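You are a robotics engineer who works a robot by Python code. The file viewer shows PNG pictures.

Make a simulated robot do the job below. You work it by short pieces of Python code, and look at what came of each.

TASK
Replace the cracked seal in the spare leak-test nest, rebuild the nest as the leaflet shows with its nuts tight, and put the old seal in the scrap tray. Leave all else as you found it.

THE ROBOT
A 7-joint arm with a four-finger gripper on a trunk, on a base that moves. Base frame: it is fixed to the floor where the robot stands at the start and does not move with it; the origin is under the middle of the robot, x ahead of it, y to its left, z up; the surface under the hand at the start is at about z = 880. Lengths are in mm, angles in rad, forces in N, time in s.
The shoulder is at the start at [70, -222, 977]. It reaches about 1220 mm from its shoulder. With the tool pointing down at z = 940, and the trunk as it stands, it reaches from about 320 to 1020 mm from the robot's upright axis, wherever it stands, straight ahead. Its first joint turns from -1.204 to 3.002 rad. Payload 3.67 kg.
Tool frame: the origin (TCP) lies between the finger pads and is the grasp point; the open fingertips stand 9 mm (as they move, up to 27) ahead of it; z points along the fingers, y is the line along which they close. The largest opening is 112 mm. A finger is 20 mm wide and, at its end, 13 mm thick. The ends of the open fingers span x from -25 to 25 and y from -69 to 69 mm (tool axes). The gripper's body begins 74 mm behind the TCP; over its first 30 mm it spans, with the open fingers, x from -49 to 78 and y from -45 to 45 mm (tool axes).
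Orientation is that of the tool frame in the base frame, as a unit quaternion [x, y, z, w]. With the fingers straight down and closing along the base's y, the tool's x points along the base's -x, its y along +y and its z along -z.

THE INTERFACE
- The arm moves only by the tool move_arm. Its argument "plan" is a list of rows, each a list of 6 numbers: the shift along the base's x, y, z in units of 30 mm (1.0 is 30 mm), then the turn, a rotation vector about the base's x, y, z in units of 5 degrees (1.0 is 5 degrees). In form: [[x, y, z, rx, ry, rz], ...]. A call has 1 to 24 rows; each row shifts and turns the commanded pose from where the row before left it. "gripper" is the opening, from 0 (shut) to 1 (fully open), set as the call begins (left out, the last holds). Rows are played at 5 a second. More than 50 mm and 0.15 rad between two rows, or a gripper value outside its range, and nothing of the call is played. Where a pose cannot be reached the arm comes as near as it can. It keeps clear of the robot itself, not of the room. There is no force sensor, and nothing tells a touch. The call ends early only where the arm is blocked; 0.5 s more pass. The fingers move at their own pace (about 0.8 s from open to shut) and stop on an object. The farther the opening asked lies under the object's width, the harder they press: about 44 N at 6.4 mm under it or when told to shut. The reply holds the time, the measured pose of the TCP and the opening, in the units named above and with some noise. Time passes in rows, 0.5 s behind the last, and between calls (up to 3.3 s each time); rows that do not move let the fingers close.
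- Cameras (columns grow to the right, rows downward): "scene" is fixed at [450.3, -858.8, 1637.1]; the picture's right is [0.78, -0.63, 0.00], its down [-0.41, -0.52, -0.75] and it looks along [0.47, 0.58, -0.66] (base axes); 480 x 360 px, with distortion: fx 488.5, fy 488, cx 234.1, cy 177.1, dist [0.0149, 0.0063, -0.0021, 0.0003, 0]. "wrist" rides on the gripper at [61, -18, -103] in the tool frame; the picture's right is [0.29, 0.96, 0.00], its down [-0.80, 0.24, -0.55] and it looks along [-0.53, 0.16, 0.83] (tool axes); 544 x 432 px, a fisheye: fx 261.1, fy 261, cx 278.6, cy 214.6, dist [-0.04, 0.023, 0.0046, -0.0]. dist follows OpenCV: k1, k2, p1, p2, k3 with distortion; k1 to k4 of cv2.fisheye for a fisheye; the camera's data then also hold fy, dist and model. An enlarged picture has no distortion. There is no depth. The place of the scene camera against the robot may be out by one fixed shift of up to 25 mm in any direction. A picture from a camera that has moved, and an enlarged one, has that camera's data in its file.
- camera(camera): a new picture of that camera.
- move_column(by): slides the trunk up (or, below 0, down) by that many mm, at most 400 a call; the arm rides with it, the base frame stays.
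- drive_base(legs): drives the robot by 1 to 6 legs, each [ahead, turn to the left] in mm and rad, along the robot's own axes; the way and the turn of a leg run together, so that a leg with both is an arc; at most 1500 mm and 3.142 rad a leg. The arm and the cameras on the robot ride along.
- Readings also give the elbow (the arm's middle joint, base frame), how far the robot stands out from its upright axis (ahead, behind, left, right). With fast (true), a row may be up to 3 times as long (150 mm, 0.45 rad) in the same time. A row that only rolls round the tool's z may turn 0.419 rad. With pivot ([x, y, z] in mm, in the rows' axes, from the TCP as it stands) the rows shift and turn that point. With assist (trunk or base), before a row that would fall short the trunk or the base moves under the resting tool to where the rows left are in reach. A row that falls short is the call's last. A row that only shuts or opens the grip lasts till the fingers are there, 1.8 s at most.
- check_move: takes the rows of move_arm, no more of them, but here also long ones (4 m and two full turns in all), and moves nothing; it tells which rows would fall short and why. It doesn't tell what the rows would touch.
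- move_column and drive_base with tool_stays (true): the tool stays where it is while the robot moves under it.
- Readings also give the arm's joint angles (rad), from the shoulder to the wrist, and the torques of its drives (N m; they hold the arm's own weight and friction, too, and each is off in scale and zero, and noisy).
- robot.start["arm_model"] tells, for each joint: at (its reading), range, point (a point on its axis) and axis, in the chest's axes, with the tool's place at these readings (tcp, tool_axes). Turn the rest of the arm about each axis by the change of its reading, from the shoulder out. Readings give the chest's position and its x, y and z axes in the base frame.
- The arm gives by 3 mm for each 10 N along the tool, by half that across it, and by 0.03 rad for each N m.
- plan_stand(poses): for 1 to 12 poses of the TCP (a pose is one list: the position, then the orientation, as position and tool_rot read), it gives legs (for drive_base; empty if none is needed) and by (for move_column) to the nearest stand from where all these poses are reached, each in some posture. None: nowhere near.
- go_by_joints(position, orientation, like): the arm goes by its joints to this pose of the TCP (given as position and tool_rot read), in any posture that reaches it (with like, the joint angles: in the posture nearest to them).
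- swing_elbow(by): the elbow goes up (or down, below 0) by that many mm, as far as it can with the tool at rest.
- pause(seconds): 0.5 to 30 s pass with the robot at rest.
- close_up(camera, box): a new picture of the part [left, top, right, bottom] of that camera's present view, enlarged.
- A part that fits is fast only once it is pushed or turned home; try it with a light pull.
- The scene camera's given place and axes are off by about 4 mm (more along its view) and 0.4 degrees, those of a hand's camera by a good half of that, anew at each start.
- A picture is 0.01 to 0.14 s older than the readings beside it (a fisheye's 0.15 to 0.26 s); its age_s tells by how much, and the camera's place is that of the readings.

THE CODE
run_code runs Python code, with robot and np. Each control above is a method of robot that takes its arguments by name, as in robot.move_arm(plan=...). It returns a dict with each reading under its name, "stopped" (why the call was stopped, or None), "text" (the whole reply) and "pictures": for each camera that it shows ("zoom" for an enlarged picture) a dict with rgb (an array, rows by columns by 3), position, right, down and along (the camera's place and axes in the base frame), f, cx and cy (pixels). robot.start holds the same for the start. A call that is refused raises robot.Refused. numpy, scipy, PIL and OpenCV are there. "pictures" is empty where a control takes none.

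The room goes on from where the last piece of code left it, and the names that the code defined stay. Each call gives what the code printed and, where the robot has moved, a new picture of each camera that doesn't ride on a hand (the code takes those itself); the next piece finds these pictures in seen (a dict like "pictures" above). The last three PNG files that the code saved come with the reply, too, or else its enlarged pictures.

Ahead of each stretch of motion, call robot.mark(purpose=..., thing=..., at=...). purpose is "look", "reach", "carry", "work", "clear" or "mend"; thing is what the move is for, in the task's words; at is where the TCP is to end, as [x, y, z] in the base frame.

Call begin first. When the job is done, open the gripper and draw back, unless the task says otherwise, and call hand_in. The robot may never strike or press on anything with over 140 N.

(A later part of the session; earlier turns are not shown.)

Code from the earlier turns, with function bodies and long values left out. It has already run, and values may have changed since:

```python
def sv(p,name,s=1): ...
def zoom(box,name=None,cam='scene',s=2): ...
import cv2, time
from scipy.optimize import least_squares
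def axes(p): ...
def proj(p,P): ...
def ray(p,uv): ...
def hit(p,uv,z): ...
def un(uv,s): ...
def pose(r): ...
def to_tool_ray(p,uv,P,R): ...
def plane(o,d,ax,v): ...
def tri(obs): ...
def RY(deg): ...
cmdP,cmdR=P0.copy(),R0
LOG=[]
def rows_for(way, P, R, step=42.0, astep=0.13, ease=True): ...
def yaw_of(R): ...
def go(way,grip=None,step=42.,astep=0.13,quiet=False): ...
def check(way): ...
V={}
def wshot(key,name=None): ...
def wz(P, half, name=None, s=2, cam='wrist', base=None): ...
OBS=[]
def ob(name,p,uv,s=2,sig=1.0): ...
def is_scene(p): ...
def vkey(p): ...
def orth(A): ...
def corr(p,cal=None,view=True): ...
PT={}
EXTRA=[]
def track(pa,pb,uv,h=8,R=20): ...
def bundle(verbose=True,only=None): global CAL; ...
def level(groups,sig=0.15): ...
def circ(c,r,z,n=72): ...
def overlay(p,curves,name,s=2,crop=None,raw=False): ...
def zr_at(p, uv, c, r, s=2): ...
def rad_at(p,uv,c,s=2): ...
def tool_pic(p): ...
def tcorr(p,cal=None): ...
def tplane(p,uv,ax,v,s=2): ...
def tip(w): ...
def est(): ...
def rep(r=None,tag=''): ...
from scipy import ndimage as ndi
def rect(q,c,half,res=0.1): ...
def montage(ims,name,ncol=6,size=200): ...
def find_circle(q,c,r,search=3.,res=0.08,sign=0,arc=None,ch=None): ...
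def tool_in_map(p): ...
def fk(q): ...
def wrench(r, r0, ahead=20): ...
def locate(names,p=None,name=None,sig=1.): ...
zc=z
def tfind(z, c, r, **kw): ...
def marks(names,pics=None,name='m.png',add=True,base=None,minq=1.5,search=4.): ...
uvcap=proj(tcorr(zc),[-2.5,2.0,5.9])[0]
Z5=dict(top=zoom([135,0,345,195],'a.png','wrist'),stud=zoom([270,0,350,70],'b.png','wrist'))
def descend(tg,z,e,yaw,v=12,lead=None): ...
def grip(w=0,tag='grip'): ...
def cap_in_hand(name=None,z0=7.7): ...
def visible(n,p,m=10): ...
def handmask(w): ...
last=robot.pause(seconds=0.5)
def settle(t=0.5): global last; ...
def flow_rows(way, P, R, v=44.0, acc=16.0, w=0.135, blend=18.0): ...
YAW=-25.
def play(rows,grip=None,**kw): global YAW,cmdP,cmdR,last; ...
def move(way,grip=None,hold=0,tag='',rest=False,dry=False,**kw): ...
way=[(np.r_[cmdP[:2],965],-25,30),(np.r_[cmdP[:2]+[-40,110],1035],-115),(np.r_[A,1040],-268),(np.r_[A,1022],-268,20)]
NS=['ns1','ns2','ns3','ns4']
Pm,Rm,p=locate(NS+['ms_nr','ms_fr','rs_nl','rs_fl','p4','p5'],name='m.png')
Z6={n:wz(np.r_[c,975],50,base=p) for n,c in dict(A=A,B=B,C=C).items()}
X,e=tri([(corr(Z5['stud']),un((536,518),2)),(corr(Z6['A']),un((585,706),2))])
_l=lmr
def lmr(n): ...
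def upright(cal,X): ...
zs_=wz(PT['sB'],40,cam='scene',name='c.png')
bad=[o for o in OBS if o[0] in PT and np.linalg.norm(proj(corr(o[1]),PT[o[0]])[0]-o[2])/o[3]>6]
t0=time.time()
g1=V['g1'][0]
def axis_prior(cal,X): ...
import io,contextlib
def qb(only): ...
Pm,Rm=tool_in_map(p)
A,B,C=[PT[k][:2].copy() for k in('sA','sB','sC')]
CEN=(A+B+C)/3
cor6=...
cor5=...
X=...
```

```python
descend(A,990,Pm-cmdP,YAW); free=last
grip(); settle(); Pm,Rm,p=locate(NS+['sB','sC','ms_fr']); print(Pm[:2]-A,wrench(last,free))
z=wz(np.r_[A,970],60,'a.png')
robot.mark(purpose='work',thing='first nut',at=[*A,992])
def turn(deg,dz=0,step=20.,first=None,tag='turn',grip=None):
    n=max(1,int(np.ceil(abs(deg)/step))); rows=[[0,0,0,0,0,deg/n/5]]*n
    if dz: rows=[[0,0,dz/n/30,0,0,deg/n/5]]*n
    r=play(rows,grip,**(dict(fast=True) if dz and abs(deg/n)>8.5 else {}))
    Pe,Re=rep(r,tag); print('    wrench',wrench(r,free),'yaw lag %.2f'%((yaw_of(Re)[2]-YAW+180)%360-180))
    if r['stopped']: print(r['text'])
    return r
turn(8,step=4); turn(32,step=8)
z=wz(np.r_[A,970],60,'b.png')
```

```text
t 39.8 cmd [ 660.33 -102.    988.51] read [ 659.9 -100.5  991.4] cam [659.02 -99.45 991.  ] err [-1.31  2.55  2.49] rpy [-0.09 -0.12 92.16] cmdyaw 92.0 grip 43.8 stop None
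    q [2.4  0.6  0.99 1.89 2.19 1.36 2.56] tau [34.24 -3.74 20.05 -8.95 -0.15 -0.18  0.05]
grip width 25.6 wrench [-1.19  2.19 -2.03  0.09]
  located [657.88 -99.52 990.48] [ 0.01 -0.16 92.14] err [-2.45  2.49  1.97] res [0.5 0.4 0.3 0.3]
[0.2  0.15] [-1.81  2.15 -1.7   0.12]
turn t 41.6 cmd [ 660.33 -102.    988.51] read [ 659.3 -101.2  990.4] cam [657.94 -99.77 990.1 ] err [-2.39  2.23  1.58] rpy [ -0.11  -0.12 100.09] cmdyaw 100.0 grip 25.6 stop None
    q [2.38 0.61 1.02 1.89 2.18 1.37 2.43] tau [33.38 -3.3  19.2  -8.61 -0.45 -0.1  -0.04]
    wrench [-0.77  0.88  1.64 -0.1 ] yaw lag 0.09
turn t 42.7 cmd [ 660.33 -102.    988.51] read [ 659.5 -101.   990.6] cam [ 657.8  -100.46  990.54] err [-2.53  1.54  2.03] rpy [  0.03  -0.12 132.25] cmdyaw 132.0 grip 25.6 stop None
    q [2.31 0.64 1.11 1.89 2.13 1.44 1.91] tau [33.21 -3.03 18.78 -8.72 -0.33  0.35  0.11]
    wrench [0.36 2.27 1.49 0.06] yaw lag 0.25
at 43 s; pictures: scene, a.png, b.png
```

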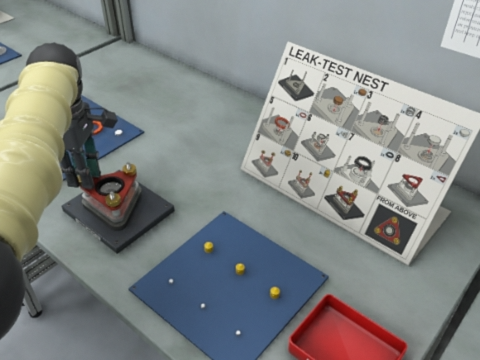

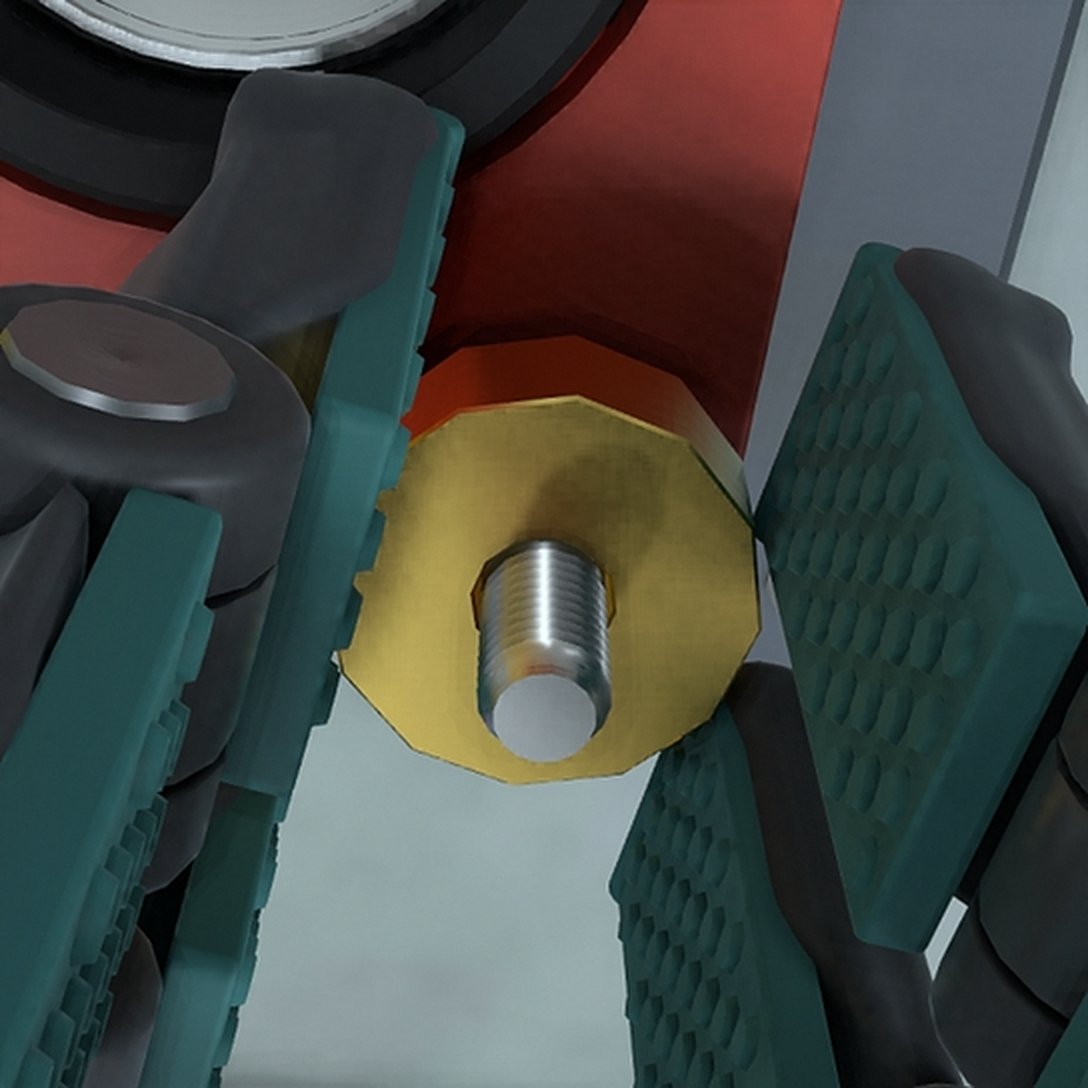

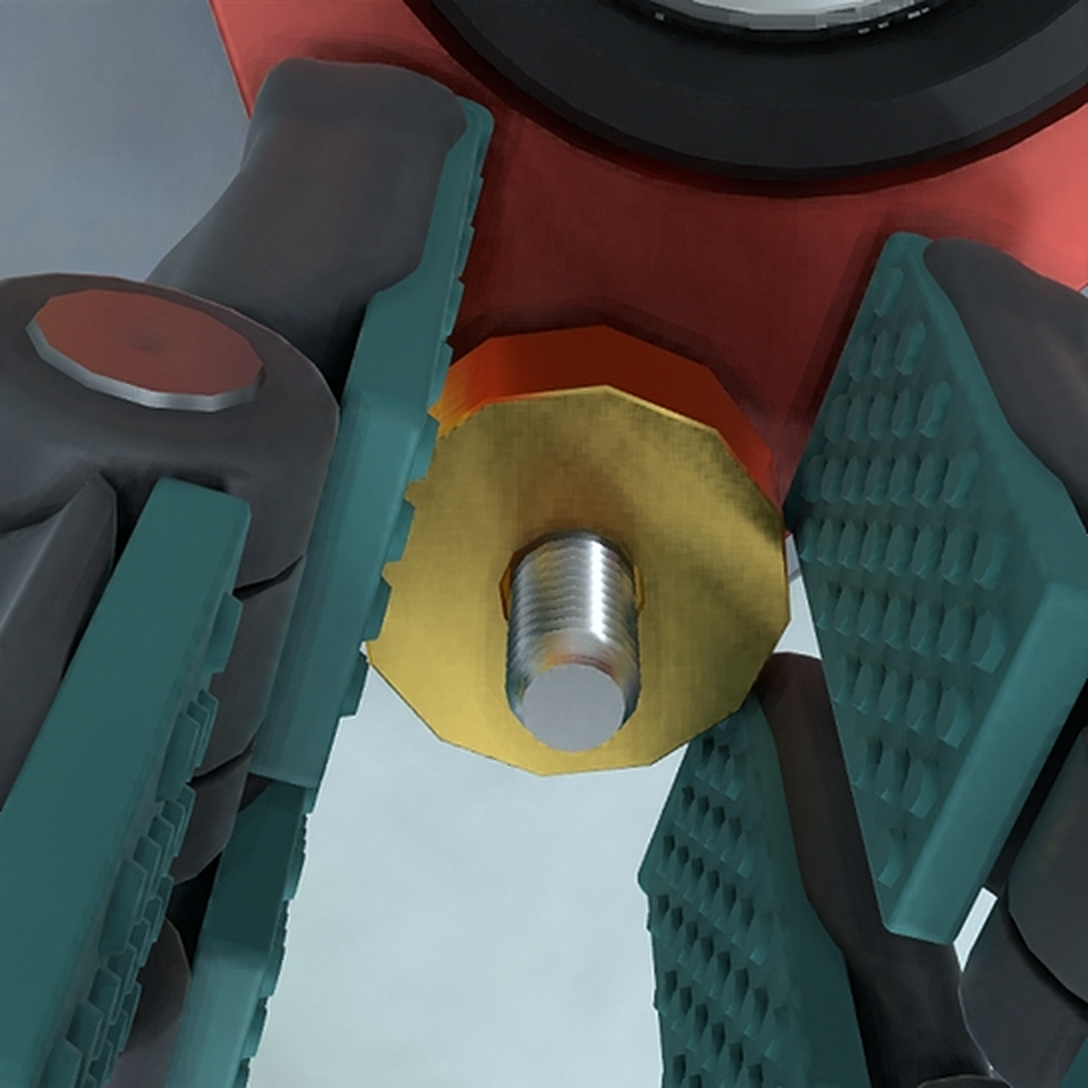

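```python
def poly_fit(q,c,R,n=12,sector=None,search=1.5,res=0.08,ph0=None,dph=15):
    # fit of a regular n-gon's outline in a level plane
    im,g=rect(q,c,R+search+2,res)
    gx=ndi.gaussian_filter(im,(1.3,1.3,0),order=(0,1,0)); gy=ndi.gaussian_filter(im,(1.3,1.3,0),order=(1,0,0))
    m=int(search/res); c0=(len(g)-1)//2; best=None
    for ph in (np.arange(0,360/n,1.) if ph0 is None else np.arange(ph0-dph,ph0+dph+.1,1.)):
        S=np.zeros((2*m+1,2*m+1)); pts=[]
        for k in range(n):
            a0=np.radians(ph+k*360/n); a1=a0+2*np.pi/n; t=(a0+a1)/2
            for f in (.12,.35,.65,.88):
                P=R*((1-f)*np.array([np.cos(a0),np.sin(a0)])+f*np.array([np.cos(a1),np.sin(a1)]))
                ang=np.degrees(np.arctan2(P[1],P[0]))
                if sector and not any((ang-a)%360<=(b-a) for a,b in sector): continue
                x,y=c0+P/res; pts.append((x,y))
                a=cv2.getRectSubPix(gx,(2*m+1,2*m+1),(x,y))*np.cos(t)+cv2.getRectSubPix(gy,(2*m+1,2*m+1),(x,y))*np.sin(t)
                S+=np.sqrt(np.linalg.norm(a,axis=2))
        S/=len(pts); j,i=np.unravel_index(S.argmax(),S.shape)
        if best is None or S.max()>best[0]: best=(S.max(),ph,i,j,pts,np.median(S))
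    s,ph,i,j,pts,med=best; vis=np.ascontiguousarray(np.clip(im,0,255))
    for x,y in pts: cv2.circle(vis,(int(round(x+i-m)),int(round(y+j-m))),1,(0,255,255),-1)
    return np.array([c[0]+g[c0]+(i-m)*res,c[1]+g[c0]+(j-m)*res,c[2]]),ph%(360/n),s/med,vis
def nut_in_hand(zn_=20.2,name=None,stud=True):
    z=zoom([225,125,345,245],None,'wrist'); q=tcorr(z)
    X,ph,s,vis=poly_fit(q,[0,0,zn_],14,sector=[(-45,200)],search=2.5)
    out='  nut in hand %s phase %.0f q %.1f'%(X,ph,s); ims=[('nut',vis)]; h=None
    if stud:
        best=None
        for zz in np.arange(zn_-16,zn_+2,3.):
            S,ss,v=find_circle(q,np.r_[X[:2],zz],3.0,search=1.2)
            if best is None or ss>best[1]: best=(S,ss,v)
        S,ss,v=best; o=q['position']; d=S-o; t=((X[:2]-o[:2])@d[:2])/(d[:2]@d[:2]); S2=o+t*d; h=zn_-S2[2]
        out+=' stud over nut %.1f (q %.1f)'%(h,ss); ims.append(('stud',v))
    print(out)
    if name: montage(ims,name,2,400)
    return X,ph,h
nut_in_hand(name='a.png')
turn(130,dz=2.5,step=17); nut_in_hand()
turn(130,dz=1.5,step=17); nut_in_hand(name='b.png'); print(YAW,last['text'])
```

```text
nut in hand [-0.18  0.3  20.2 ] phase 21 q 3.4 stud over nut 14.3 (q 2.4)
turn t 44.6 cmd [ 660.33 -102.    991.01] read [658.5 -99.8 991.7] cam [ 657.23 -101.03  990.92] err [-3.1   0.97 -0.09] rpy [ -0.02  -0.03 -97.77] cmdyaw -98.0 grip 25.6 stop None
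    q [ 2.07  0.7   1.43  1.89  1.98  1.62 -0.26] tau [39.88  0.72 23.37 -9.34 -1.48  0.54 -0.01]
    wrench [-3.15  4.76 -7.78 -0.11] yaw lag 0.23
  nut in hand [-0.1  0.3 20.2] phase 21 q 3.2 stud over nut 13.9 (q 2.3)
turn t 46.6 cmd [ 660.33 -102.    992.51] read [ 658.7 -100.4  990.9] cam [656.95 -99.96 991.4 ] err [-3.38  2.04 -1.11] rpy [ 0.07  0.3  32.22] cmdyaw 32.0 grip 25.6 stop None
    q [ 1.88  0.7   1.66  1.89  1.9   1.77 -2.48] tau [41.64  1.84 25.66 -7.66 -1.36 -0.28  0.05]
    wrench [ -3.91   1.47 -10.56  -0.04] yaw lag 0.22
  nut in hand [-0.1  0.3 20.2] phase 21 q 3.2 stud over nut 13.2 (q 3.0)
32.00000000000006 time_s: 46.6
position: [658.7, -100.4, 990.9]
tool_rot: [-0.276, 0.961, 0.001, -0.002]
grip_width: 25.6
joint angles: [1.88, 0.703, 1.66, 1.887, 1.895, 1.768, -2.475]
joint torques: [41.64, 1.84, 25.66, -7.66, -1.36, -0.28, 0.05]
elbow: [469.6, -532.0, 1106.8]
joints allow a turn about the tool's z of: [6.109, -0.524]
trunk travel left (down, up): [-425.0, 415.0]
robot x, y, heading: [-2.2, -1.1, 0.006]
stands out: [715.0, 280.0, 300.0, 610.0]
chest position: [0.5, -0.2, 976.5]
chest axes: [[1.0, -0.0001, -0.0001], [0.0001, 1.0, 0.0003], [0.0001, -0.0003, 1.0]]
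at 47 s; pictures: scene, a.png, b.png
```

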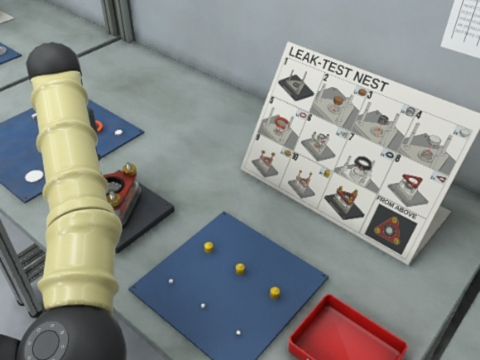

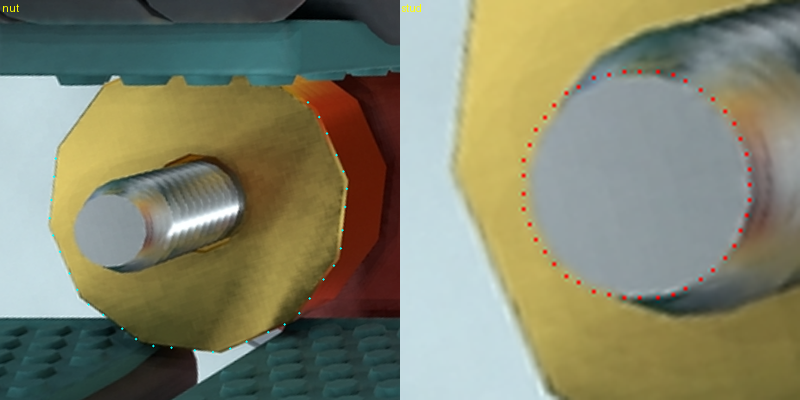

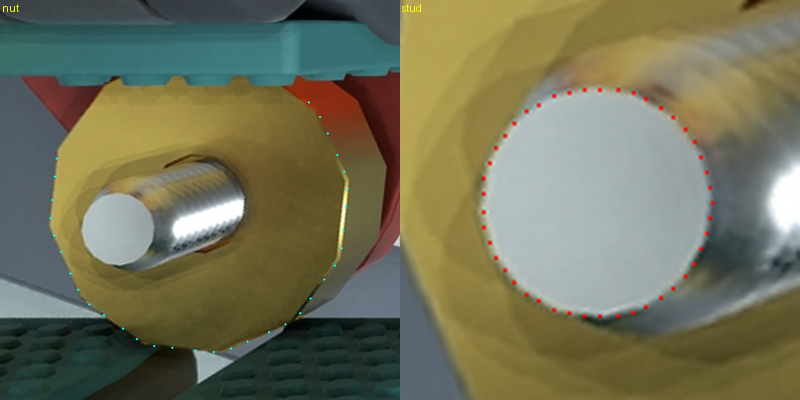

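```python
turn(25,step=13); nut_in_hand()
```

```text
turn t 47.4 cmd [ 660.33 -102.    992.51] read [ 658.9 -100.5  991. ] cam [657.12 -99.12 991.11] err [-3.21  2.88 -1.4 ] rpy [ 0.23 -0.04 57.3 ] cmdyaw 57.0 grip 25.6 stop None
    q [ 1.84  0.7   1.71  1.89  1.88  1.8  -2.9 ] tau [41.54  2.38 24.83 -7.03 -1.42 -0.14  0.04]
    wrench [-3.91  2.1  -9.53 -0.05] yaw lag 0.30
  nut in hand [-0.02  0.3  20.2 ] phase 21 q 3.0 stud over nut 13.3 (q 3.3)
at 47 s; pictures: scene, 278_zoom.png
```

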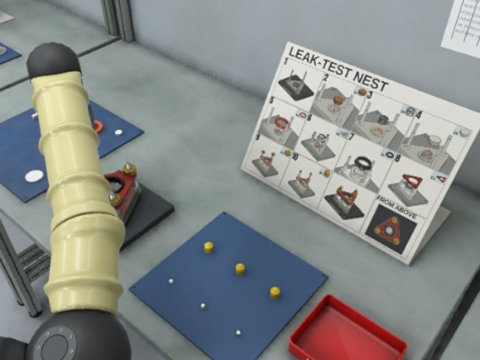

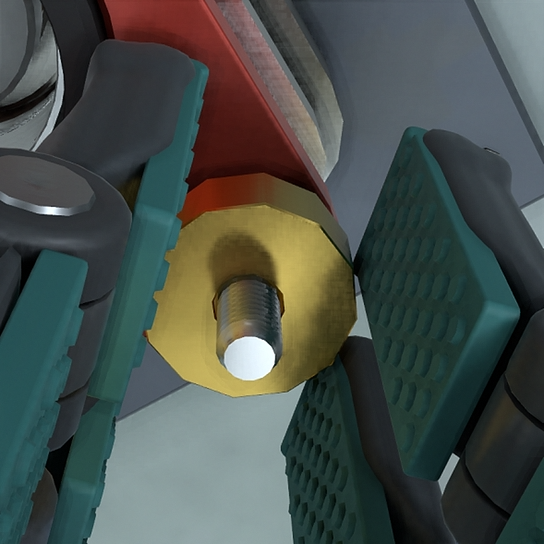

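```python
def ramp(deg,top=23.):
    n=max(1,int(np.ceil(abs(deg)/top)))
    while True:
        w=np.ones(n); 
        if n>2: w[0]=w[-1]=0.55
        if abs(deg)/w.sum()<=top: break
        n+=1
    return w/w.sum()
def spin_rows(deg,d=(0,0,0),top=23.):
    return [list(np.r_[np.array(d)*f/30,0,0,deg*f/5]) for f in ramp(deg,top)]
def spin(deg,d=(0,0,0),top=23.,tag='spin',pre=(),post=(),grip=None):
    rows=list(pre)+spin_rows(deg,d,top)+list(post)
    r=play(rows,grip,**(dict(fast=True) if np.any(d) else {}))
    Pe,Re=rep(r,tag); F=wrench(r,free); print('    wrench',F,'yaw lag %.2f'%((yaw_of(Re)[2]-YAW+180)%360-180),'YAW',round(YAW,1))
    if r['stopped']: print(r['text']); raise RuntimeError('stopped')
    return F
def row(dx=0,dy=0,dz=0,yaw=0): return [dx/30,dy/30,dz/30,0,0,yaw/5]
spin(-325,pre=[row(-0.6,0.7,-2.5),row()],grip=38,tag='back')
free=last
grip()
F=spin(120,d=(0,0,3.5),top=20); nut_in_hand()
```

```text
back t 52.1 cmd [ 659.73 -101.3   990.01] read [ 659.9 -100.8  991.8] cam [658.2  -99.77 991.53] err [-1.53  1.53  1.52] rpy [-0.07 -0.14 92.04] cmdyaw 92.0 grip 37.4 stop None
    q [2.39 0.61 1.01 1.89 2.19 1.37 2.57] tau [33.2  -3.92 19.42 -8.14 -0.08 -0.13 -0.01]
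    wrench [ 0.42 -0.01  1.81 -0.06] yaw lag 0.04 YAW -268.0
grip width 25.5 wrench [ 0.35  1.67 -1.29  0.08]
spin t 54.4 cmd [ 659.73 -101.3   993.51] read [ 660.3 -100.   990.5] cam [ 657.68 -100.74  990.95] err [-2.05  0.57 -2.56] rpy [  -0.07   -0.16 -147.82] cmdyaw -148.0 grip 25.1 stop None
    q [2.15 0.68 1.32 1.89 2.03 1.57 0.58] tau [40.42 -1.24 25.19 -9.34 -0.65  0.22  0.  ]
    wrench [ -1.01   2.09 -11.76  -0.04] yaw lag 0.18 YAW -148.0
  nut in hand [-0.42  0.38 20.2 ] phase 25 q 3.3 stud over nut 12.6 (q 2.5)
at 54 s; pictures: scene, 285_zoom.png
```

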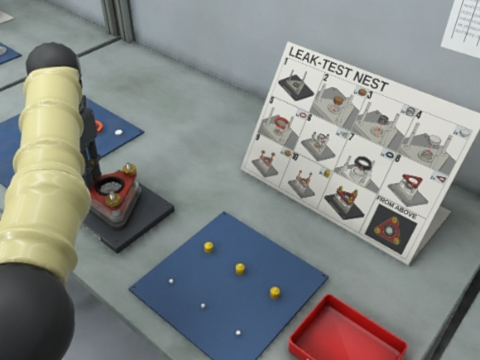

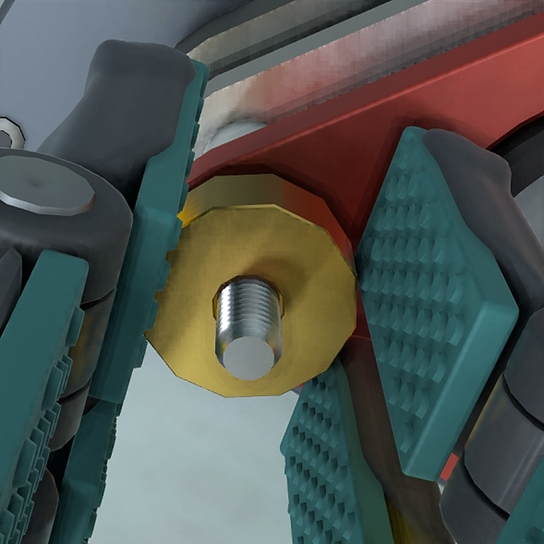

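```python
F=spin(105,top=20); nut_in_hand()
if F[2]<-4: F=spin(100,d=(0,0,0.5),top=20); nut_in_hand()
```

```text
spin t 56.2 cmd [ 659.73 -101.3   993.51] read [ 659.3 -101.3  991.9] cam [ 659.31 -101.08  992.27] err [-0.42  0.23 -1.24] rpy [ -0.24   0.23 -42.68] cmdyaw -43.0 grip 25.1 stop None
    q [ 1.98  0.7   1.54  1.89  1.94  1.7  -1.2 ] tau [41.64  2.15 25.81 -8.72 -1.26  0.39  0.14]
    wrench [ -2.94   3.81 -13.13   0.11] yaw lag 0.32 YAW -43.0
  nut in hand [-0.18  0.3  20.2 ] phase 27 q 3.7 stud over nut 12.1 (q 3.4)
spin t 57.7 cmd [ 659.73 -101.3   994.01] read [ 659.2 -101.2  992.3] cam [657.87 -99.17 991.7 ] err [-1.86  2.14 -2.31] rpy [-0.17  0.23 57.12] cmdyaw 57.0 grip 25.1 stop None
    q [ 1.9   0.7   1.65  1.89  1.9   1.76 -2.91] tau [42.39  1.11 25.69 -6.4  -0.81  0.34  0.07]
    wrench [ -1.07   2.82 -12.85   0.03] yaw lag 0.12 YAW 57.0
  nut in hand [-0.18  0.38 20.2 ] phase 27 q 3.0 stud over nut 11.7 (q 3.7)
at 58 s; pictures: scene, 289_zoom.png, 292_zoom.png
```

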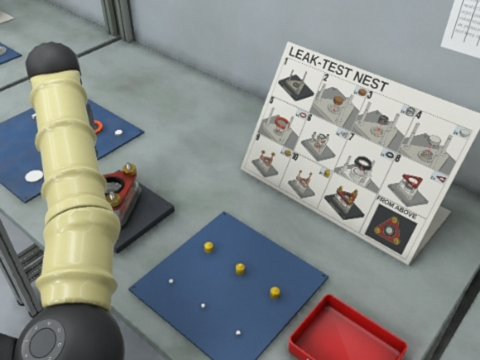

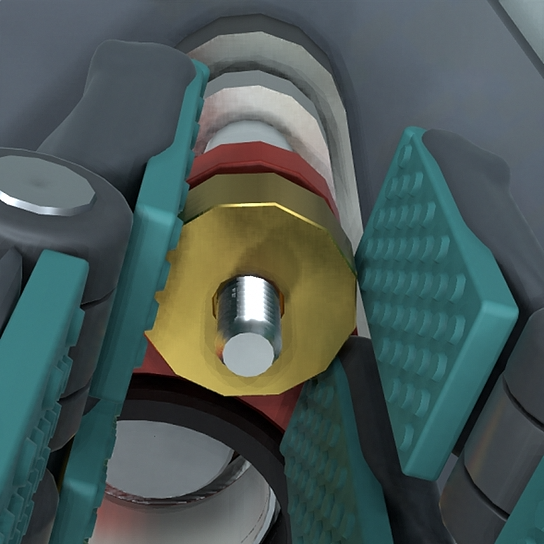

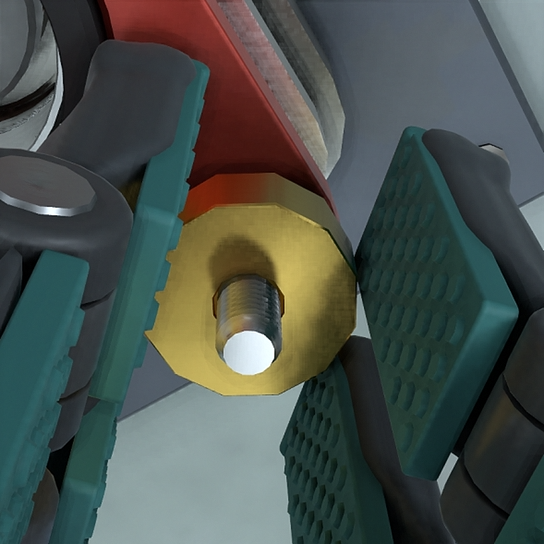

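```python
spin(-325,pre=[row(0,0,-2.8),row()],grip=38,tag='back')
free=last
grip(); 
F=spin(110,d=(0,0,3.),top=20); nut_in_hand()
if F[2]<-4: F=spin(110,d=(0,0,0.3),top=20); nut_in_hand()
if F[2]<-4: F=spin(105,d=(0,0,0.5),top=20); nut_in_hand()
```

```text
back t 61.7 cmd [ 659.73 -101.3   991.21] read [ 659.6 -101.3  992.1] cam [658.92 -98.82 991.74] err [-0.81  2.48  0.53] rpy [-0.27 -0.12 91.81] cmdyaw 92.0 grip 38.1 stop None
    q [2.47 0.56 0.9  1.89 2.26 1.29 2.51] tau [ 32.31  -2.89  18.33 -10.19  -0.04  -0.06   0.11]
    wrench [-0.44  0.59 -0.43  0.19] yaw lag -0.19 YAW -268.0
grip width 25.3 wrench [-1.46  0.6  -1.5  -0.15]
spin t 64.1 cmd [ 659.73 -101.3   994.21] read [659.6 -99.5 992.6] cam [ 656.79 -100.96  992.29] err [-2.94  0.35 -1.92] rpy [  -0.13   -0.12 -157.77] cmdyaw -158.0 grip 25.3 stop None
    q [2.23 0.67 1.22 1.89 2.08 1.5  0.72] tau [38.24 -1.5  23.09 -9.99 -1.1   0.22  0.04]
    wrench [-2.35  2.43 -8.36 -0.18] yaw lag 0.23 YAW -158.0
  nut in hand [ 0.14  0.22 20.2 ] phase 0 q 3.6 stud over nut 11.8 (q 2.7)
spin t 65.9 cmd [ 659.73 -101.3   994.51] read [ 659.  -100.1  992.8] cam [ 659.05 -100.82  994.01] err [-0.68  0.49 -0.5 ] rpy [ -0.33   0.08 -47.96] cmdyaw -48.0 grip 25.3 stop None
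    q [ 2.04  0.7   1.47  1.89  1.97  1.65 -1.12] tau [39.84  0.25 24.93 -7.68 -0.58  0.28  0.12]
    wrench [ -0.24   1.8  -11.    -0.08] yaw lag 0.04 YAW -48.0
  nut in hand [ 0.22  0.22 20.2 ] phase 0 q 3.7 stud over nut 11.4 (q 3.6)
spin t 67.6 cmd [ 659.73 -101.3   995.01] read [ 659.  -100.2  993.2] cam [657.86 -99.5  993.98] err [-1.87  1.8  -1.03] rpy [-0.17  0.06 57.46] cmdyaw 57.0 grip 25.3 stop None
    q [ 1.89  0.7   1.66  1.89  1.9   1.77 -2.92] tau [41.35  2.35 24.48 -7.44 -1.37  0.59  0.05]
    wrench [ -2.89   4.17 -12.02  -0.14] yaw lag 0.46 YAW 57.0
  nut in hand [-0.02  0.22 20.2 ] phase 1 q 3.2 stud over nut 10.8 (q 3.6)
at 68 s; pictures: scene, 299_zoom.png, 302_zoom.png, 305_zoom.png
```

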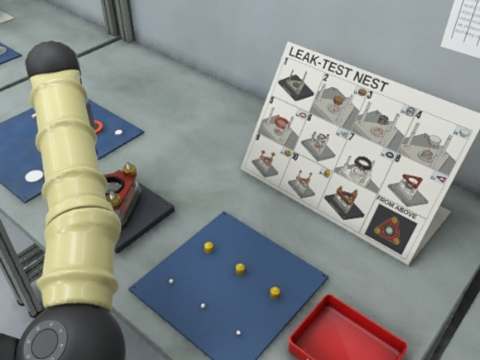

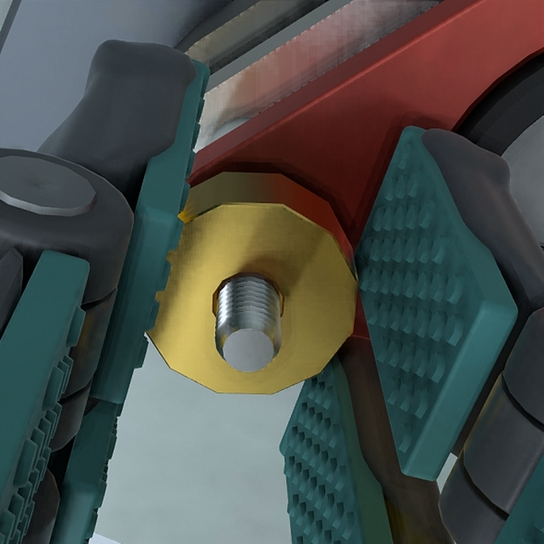

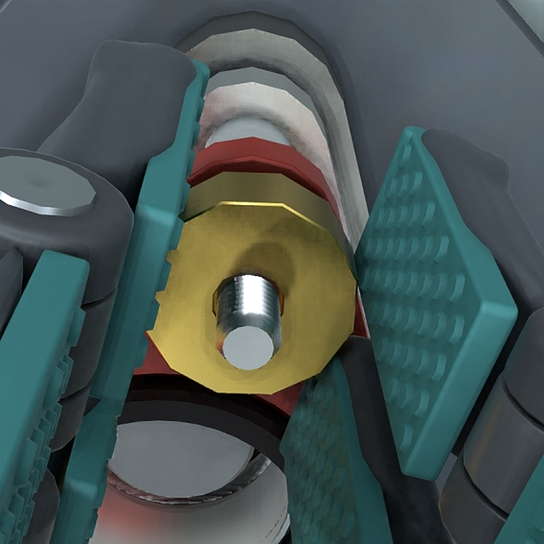

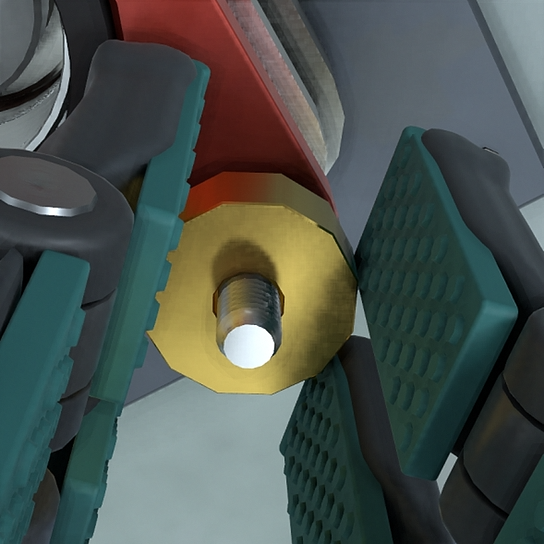

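```python
for i,(c,R,r) in enumerate(LOG): print(i,r['time_s'],c,r['grip_width'],end=' | ')
```

```text
0 1.5 [ 620.  140. 1060.] 112.1 | 1 3.2 [ 650.  -80. 1062.] 69.5 | 2 4.9 [ 660.38 -100.24 1030.  ] 35.8 | 3 5.8 [661.15 -98.69 999.54] 35.8 | 4 6.7 [661.15 -98.69 999.54] 12.2 | 5 7.6 [ 660.65  -98.99 1007.54] 12.2 | 6 11.0 [ 783.08 -346.31  926.  ] 11.5 | 7 12.2 [ 783.55 -347.2   911.71] 11.5 | 8 13.4 [ 783.55 -347.2   911.71] 33.4 | 9 16.2 [ 743.17 -129.72 1028.  ] 33.4 | 10 17.2 [ 744.16 -130.01 1001.32] 33.4 | 11 17.7 [ 744.16 -130.01 1001.32] 10.8 | 12 21.0 [ 797.59 -425.42  927.  ] 10.8 | 13 22.4 [ 797.21 -426.21  910.69] 10.6 | 14 23.2 [ 797.21 -426.21  910.69] 33.7 | 15 26.2 [ 675.53 -188.83 1028.  ] 33.7 | 16 27.1 [ 675.82 -188.05  998.54] 33.7 | 17 27.9 [ 675.82 -188.05  998.54] 10.6 | 18 31.4 [ 812.07 -504.28  925.  ] 10.6 | 19 32.7 [ 811.21 -504.86  910.59] 10.6 | 20 33.8 [ 811.21 -504.86  910.59] 33.9 | 21 38.0 [ 659.07 -100.24 1022.  ] 43.8 | 22 39.8 [ 660.33 -102.    988.51] 43.8 | 23 40.3 [ 660.33 -102.    988.51] 25.6 | 24 41.6 [ 660.33 -102.    988.51] 25.6 | 25 42.7 [ 660.33 -102.    988.51] 25.6 | 26 44.6 [ 660.33 -102.    991.01] 25.6 | 27 46.6 [ 660.33 -102.    992.51] 25.6 | 28 47.4 [ 660.33 -102.    992.51] 25.6 | 29 52.1 [ 659.73 -101.3   990.01] 37.4 | 30 52.6 [ 659.73 -101.3   990.01] 25.5 | 31 54.4 [ 659.73 -101.3   993.51] 25.1 | 32 56.2 [ 659.73 -101.3   993.51] 25.1 | 33 57.7 [ 659.73 -101.3   994.01] 25.1 | 34 61.7 [ 659.73 -101.3   991.21] 38.1 | 35 62.2 [ 659.73 -101.3   991.21] 25.3 | 36 64.1 [ 659.73 -101.3   994.21] 25.3 | 37 65.9 [ 659.73 -101.3   994.51] 25.3 | 38 67.6 [ 659.73 -101.3   995.01] 25.3 |
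at 68 s; pictures: none, as the robot has not moved
```

```python
FREE=[robot.start]+[LOG[i][2] for i in (0,1,2,3,6,9,10,12,15,16,18,21,22,29,34)]
def gfeat(q):
    tcp,pts,axs=fk(q); ms=[(pts[2],2),(pts[3],3),(pts[4],4),(pts[5],5),(tcp,7)]
    G=np.zeros((7,len(ms)))
    for k,(c,nj) in enumerate(ms):
        for j in range(nj): G[j,k]=9.81*np.cross(axs[j],(c-pts[j])/1000)[2]
    return G
def gfit():
    global GM
    Gs=np.array([gfeat(r['joint angles']) for r in FREE]); T=np.array([r['joint torques'] for r in FREE]); sg=np.array([.6,.6,.5,.5,.08,.08,.07])
    def res(x): return np.r_[(((Gs@x[:5])*(1+x[5:12])+x[12:]-T)/sg).ravel(),x[5:12]/0.05,x[12:]/np.array([1.5,1.5,1,1,.2,.2,.2]),(x[:5]-1.5)/3]
    s=least_squares(res,np.r_[np.ones(5),np.zeros(14)]); GM=s.x
    return (res(GM)[:T.size].reshape(T.shape)*sg).std(0)
print(gfit(),GM)
def force(r=None,ahead=22):
    r=r or last; tcp,pts,axs=fk(r['joint angles']); c=tcp-[0,0,ahead]
    J=np.c_[np.cross(axs,(c-pts)/1000),axs[:,2]]
    d=(np.array(r['joint torques'])-GM[12:])/(1+GM[5:12])-gfeat(r['joint angles'])@GM[:5]; W=1/np.array([.7,.7,.6,.5,.12,.12,.08])
    return -np.linalg.lstsq(J*W[:,None],d*W,rcond=None)[0]
for i in list(range(2,39)): print(i,force(LOG[i][2]),np.array(LOG[i][2]['position'])-LOG[i][0])
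```

```text
[0.61 0.48 0.33 0.41 0.07 0.07 0.06] [ 1.56  3.13  2.14  2.16  0.99 -0.05 -0.01  0.08 -0.03 -0.    0.   -0.   -2.07  2.72  1.87  1.35 -0.   -0.06  0.02]
2 [0.4  0.09 0.05 0.02] [ 0.82 -1.26  0.7 ]
3 [ 0.36  0.11 -0.32  0.05] [ 0.35  0.39 -0.34]
4 [-5.34 -4.7  -1.56  0.14] [-2.15 -0.21 -0.74]
5 [-1.17 -0.13 -0.96  0.02] [ 0.15 -0.31 -0.04]
6 [ 0.34  0.24 -0.59 -0.01] [-0.48  0.31  0.9 ]
7 [-0.29 -0.34  2.21  0.03] [0.45 0.9  0.69]
8 [-0.4   1.67  3.84  0.04] [-1.15  1.6   1.29]
9 [-0.02 -0.11  0.64 -0.01] [ 0.43  0.42 -0.5 ]
10 [ 0.41 -0.   -0.01  0.03] [0.54 0.11 0.08]
11 [-1.74 -0.76 -0.16  0.06] [ 0.24 -0.39 -0.22]
12 [-0.47 -0.3   1.09 -0.03] [0.61 1.52 1.3 ]
13 [-1.57  0.76  3.77  0.01] [0.59 0.61 1.21]
14 [-0.61  1.82  5.22  0.01] [0.09 0.71 3.21]
15 [-0.23  0.26 -0.82 -0.08] [ 0.17 -1.37  1.4 ]
16 [ 0.43 -0.04 -0.42 -0.  ] [-0.02  1.05  2.26]
17 [ 1.38 -2.6   0.2   0.08] [-0.52 -0.45  1.56]
18 [-0.17  0.26 -0.01 -0.12] [0.73 1.88 0.  ]
19 [-1.59  1.33  4.09  0.02] [1.79 1.36 1.01]
20 [0.9  2.29 6.32 0.03] [-0.01  2.06  2.21]
21 [ 0.12 -0.52 -0.36  0.  ] [0.23 1.54 2.1 ]
22 [-0.66 -0.18  0.19  0.02] [-0.43  1.5   2.89]
23 [-1.96  2.03 -1.85  0.11] [-1.13  0.8   1.89]
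24 [-1.47  0.75  1.92 -0.07] [-1.03  0.8   1.89]
25 [-0.74  2.2   2.52  0.11] [-0.83  1.    2.09]
26 [-4.79  4.72 -5.01 -0.02] [-1.83  2.2   0.69]
27 [-5.99  1.36 -6.37  0.05] [-1.63  1.6  -1.61]
28 [-6.06  1.92 -5.24  0.03] [-1.43  1.5  -1.51]
29 [-0.24 -0.14  2.06 -0.04] [0.17 0.5  1.79]
30 [0.14 1.5  0.75 0.04] [ 0.47  0.9  -0.01]
31 [-2.09  2.13 -7.6  -0.01] [ 0.57  1.3  -3.01]
32 [-4.42  3.83 -7.77  0.13] [-0.43  0.   -1.61]
33 [-2.63  2.64 -7.18  0.05] [-0.53  0.1  -1.71]
34 [-0.38  0.22  1.04  0.1 ] [-0.13  0.    0.89]
35 [-1.8   0.79 -0.55 -0.04] [-0.33  1.7   0.99]
36 [-3.47  2.96 -4.79  0.01] [-0.13  1.8  -1.61]
37 [-1.81  2.33 -5.47  0.11] [-0.73  1.2  -1.71]
38 [-4.7   4.46 -5.43  0.04] [-0.73  1.1  -1.81]
at 68 s; pictures: none, as the robot has not moved
```

```python
def wrench(r,r0=None,ahead=22): return force(r,ahead)
r=play([row(-0.8,0.6,1.5),row(0,0,1.5)]); rep(); print(force()); nut_in_hand()
```

```text
t 68.1 cmd [ 658.93 -100.7   998.01] read [ 659.  -100.1  993.2] cam [657.82 -99.54 993.95] err [-1.11  1.16 -4.06] rpy [-0.18  0.09 57.48] cmdyaw 57.0 grip 25.3 stop None
    q [ 1.89  0.7   1.66  1.89  1.9   1.77 -2.92] tau [46.17  2.85 27.87 -6.84 -1.01  0.35  0.03]
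[ -3.3    3.21 -12.64   0.01]
  nut in hand [-0.02  0.22 20.2 ] phase 1 q 3.2 stud over nut 10.8 (q 3.6)
at 68 s; pictures: scene, 309_zoom.png
```

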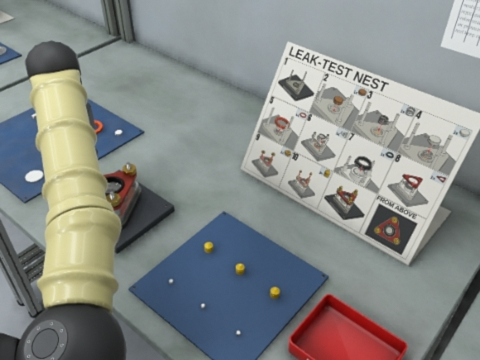

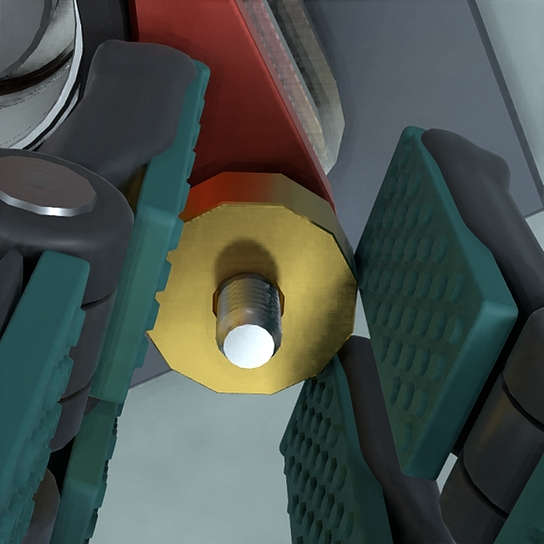

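```python
ZS=PT['sA'][2]; TURNED=975
def stroke_off(h,xy,y0=-268,y1=57):
    # h: stud over the nut's top; open, wind back, grip, unscrew with a light pull
    zg=ZS-h+20.2-1.0; d=np.r_[xy,zg]-cmdP
    play([row(*d),row()]+spin_rows(y0-YAW),38)
    if last['stopped']: raise RuntimeError(last['text'])
    Pg=np.array(last['position'])
    r=play([row()]+spin_rows(y1-YAW,(0,0,4.8),21),0,fast=True)
    if r['stopped']: raise RuntimeError(r['text'])
    F=force(); print('t',r['time_s'],'at grip',Pg,'end',r['position'],'cmd',cmdP,'F',F,'w',r['grip_width'],'q1',r['joint angles'][0])
    X,ph,h2=nut_in_hand()
    return h2,F
h=10.8
for i in range(2):
    h2,F=stroke_off(h,[659.0,-100.7]); TURNED+=325; print(TURNED,h-h2)
    if F[2]>-3 or h-h2>2.2: h=h2; break
    h=h2
```

```text
t 76.4 at grip [659.4 -99.9 993.9] end [659.1, -99.7, 996.1] cmd [ 659.   -100.7   998.22] F [ -1.93   2.35 -10.04   0.13] w 25.7 q1 1.876
  nut in hand [ 0.54  0.14 20.2 ] phase 4 q 3.1 stud over nut 9.7 (q 3.4)
1300 1.06603620910699
t 85.0 at grip [ 659.1 -101.6  994.8] end [659.3, -102.0, 998.9] cmd [ 659.   -100.7   999.29] F [-0.32  1.29 -0.37  0.13] w 25.6 q1 1.885
  nut in hand [-0.02  0.3  20.2 ] phase 12 q 3.2 stud over nut 5.8 (q 3.6)
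1625 3.901427160571373
at 85 s; pictures: scene, 313_zoom.png, 316_zoom.png
```

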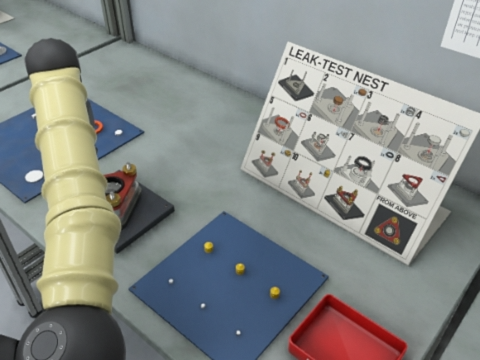

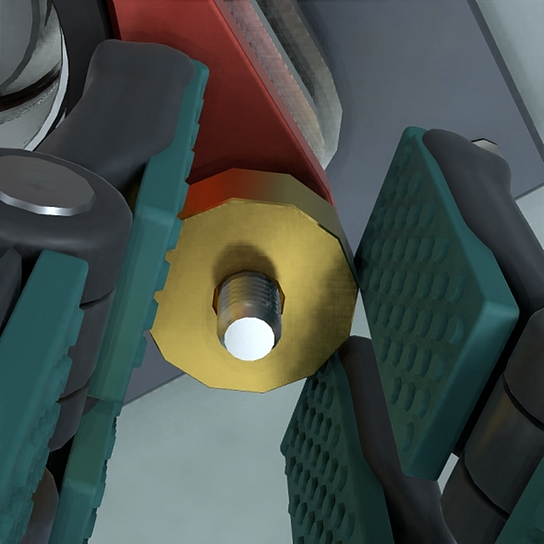

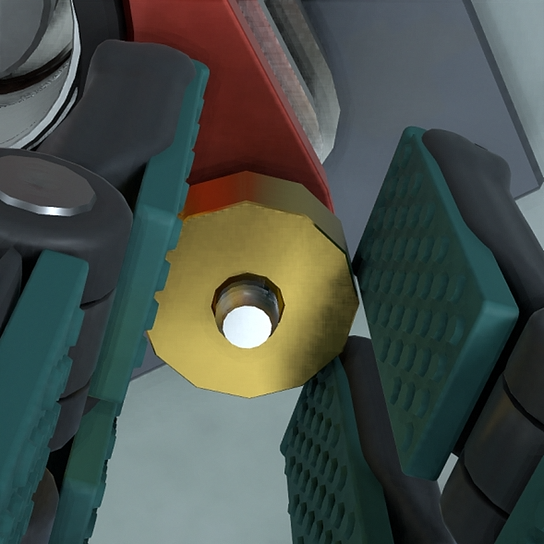

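```python
tg=PT['p4'][:2]; robot.mark(purpose='carry',thing='first nut',at=[*tg,916])
move([(np.r_[cmdP[:2],1020],57,8),(np.r_[cmdP[:2],1048],57,30),(np.r_[tg+[-8,75],1035],-35),(np.r_[tg+[0.5,-1],970],-50),(np.r_[tg+[0.5,-1],928],-50,25)],blend=25,w=0.25,rest=True)
FREE.append(last)
RM=['p4','p5','p6','rs_nl','rs_nr','rs_fl','rs_fr','ns2','ns3']
Pm,Rm,p=locate([n for n in RM if n!='p4'],name='m.png'); X,ph,_=nut_in_hand(stud=False,name='b.png'); sv(p,'a.png',2)
```

```text
t 89.6 cmd [ 683.43 -365.78  928.  ] read [ 684.5 -364.8  929.7] cam [ 683.33 -365.62  929.16] err [-0.1   0.15  1.16] rpy [  0.08   0.07 -49.63] cmdyaw -50.0 grip 25.6 stop None
    q [ 2.03  1.1   1.34  1.87  1.82  1.68 -1.51] tau [30.99 -8.86 23.89 -2.99 -0.04 -0.07  0.07]
  located [ 682.72 -364.68  929.03] [  0.04   0.01 -49.59] err [-0.71  1.1   1.03] res [1.1 0.3 0.9 0.7 0.7]
  nut in hand [-0.02  0.22 20.2 ] phase 12 q 4.4
at 90 s; pictures: scene, m.png, b.png, a.png
```

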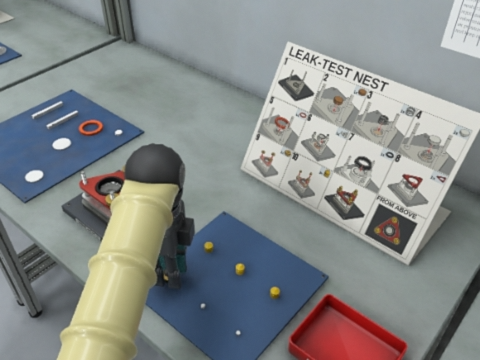

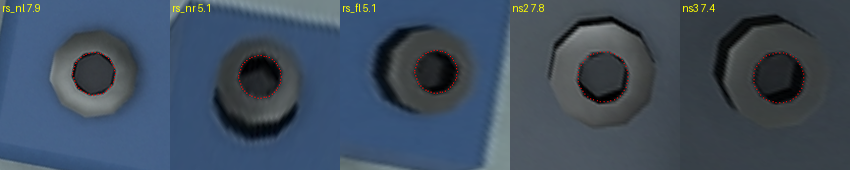

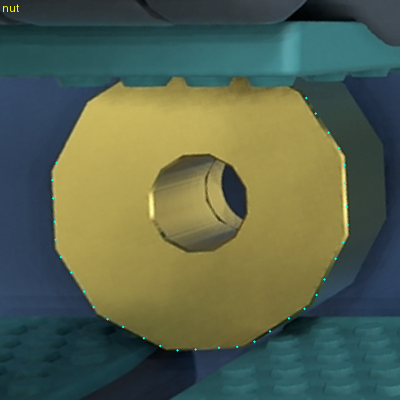

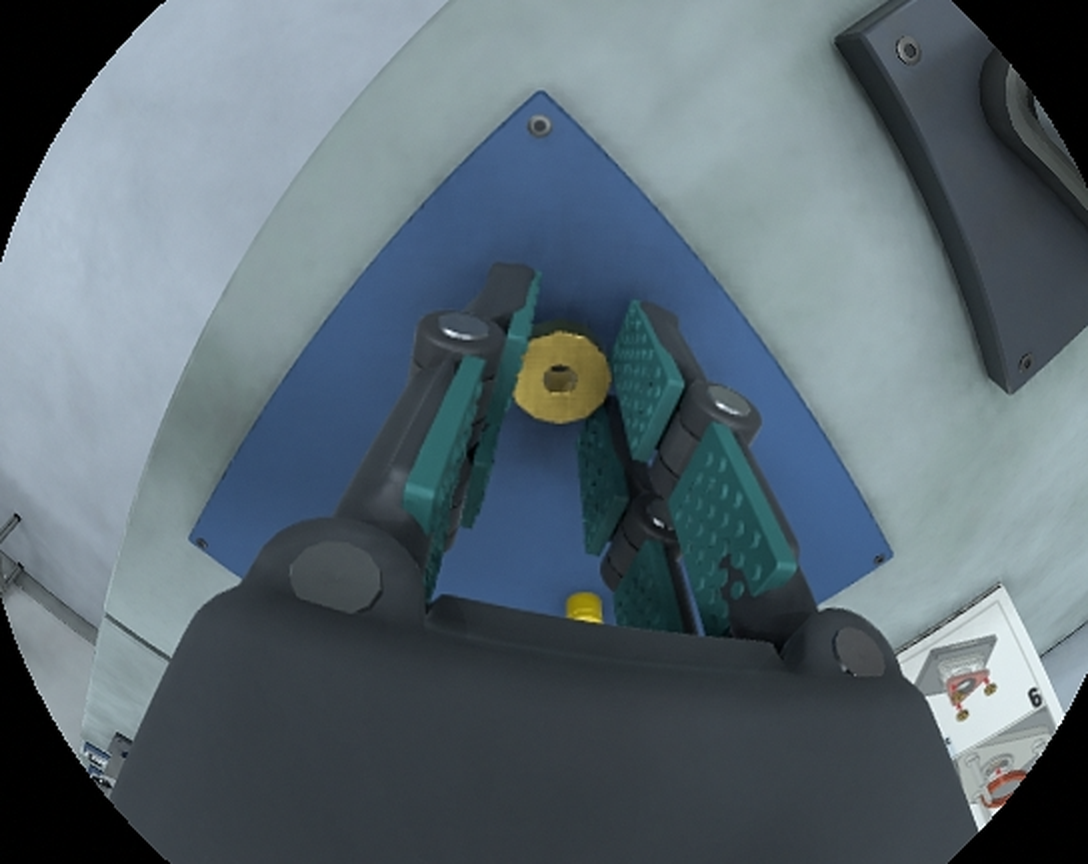

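```python
descend(tg,916,Pm-cmdP,YAW,v=6); F=force(); print(F,np.array(last['position'])-cmdP)
assert F[2]<5
robot.mark(purpose='clear',thing='first nut',at=[*tg,950])
play([row()],grip=44); z=wz(np.r_[tg,895],60,'b.png')
robot.mark(purpose='reach',thing='second nut',at=[*B,990])
way=[(np.r_[cmdP[:2],955],YAW,30),(np.r_[cmdP[:2]+[15,55],1040],-125),(np.r_[B+[1,-1],1042],-278),(np.r_[B+[1,-1],1021],-278,20)]
move(way,w=0.3,blend=25,dry=True)
move(way,w=0.3,blend=25,rest=True); FREE.append(last)
ST=['sA','sB','sC']
Pm,Rm,p=locate(NS+ST+['ms_nr','ms_fr'],name='m.png'); sv(p,'a.png',2)
```

```text
t 90.4 cmd [ 683.64 -365.88  914.97] read [ 685.5 -364.4  917.8] cam [ 683.25 -364.55  918.21] err [-0.39  1.33  3.24] rpy [  0.04   0.19 -49.58] cmdyaw -50.0 grip 25.6 stop None
    q [ 2.01  1.1   1.35  1.87  1.81  1.67 -1.51] tau [28.56 -8.79 21.25 -1.55  0.28  0.14  0.07]
[ 1.42 -0.32  4.89  0.05] [1.86 1.48 2.83]
17 rows, fast True every row is in reach
 t 95.4 cmd [ 743.55 -130.44 1021.  ] read [ 744.5 -128.7 1023.5] cam [ 742.44 -128.27 1023.19] err [-1.11  2.17  2.19] rpy [-0.07 -0.29 82.02] cmdyaw 82.0 grip 44.3 stop None
    q [2.34 0.57 1.01 1.66 2.2  1.45 2.57] tau [38.37 -3.78 20.33 -8.57 -0.07 -0.07  0.1 ]
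  located [ 742.42 -127.65 1023.49] [-0.07 -0.3  82.03] err [-1.12  2.79  2.49] res [0.6 0.3 0.7 1.  1.1]
at 95 s; pictures: scene, b.png, m.png, a.png
```

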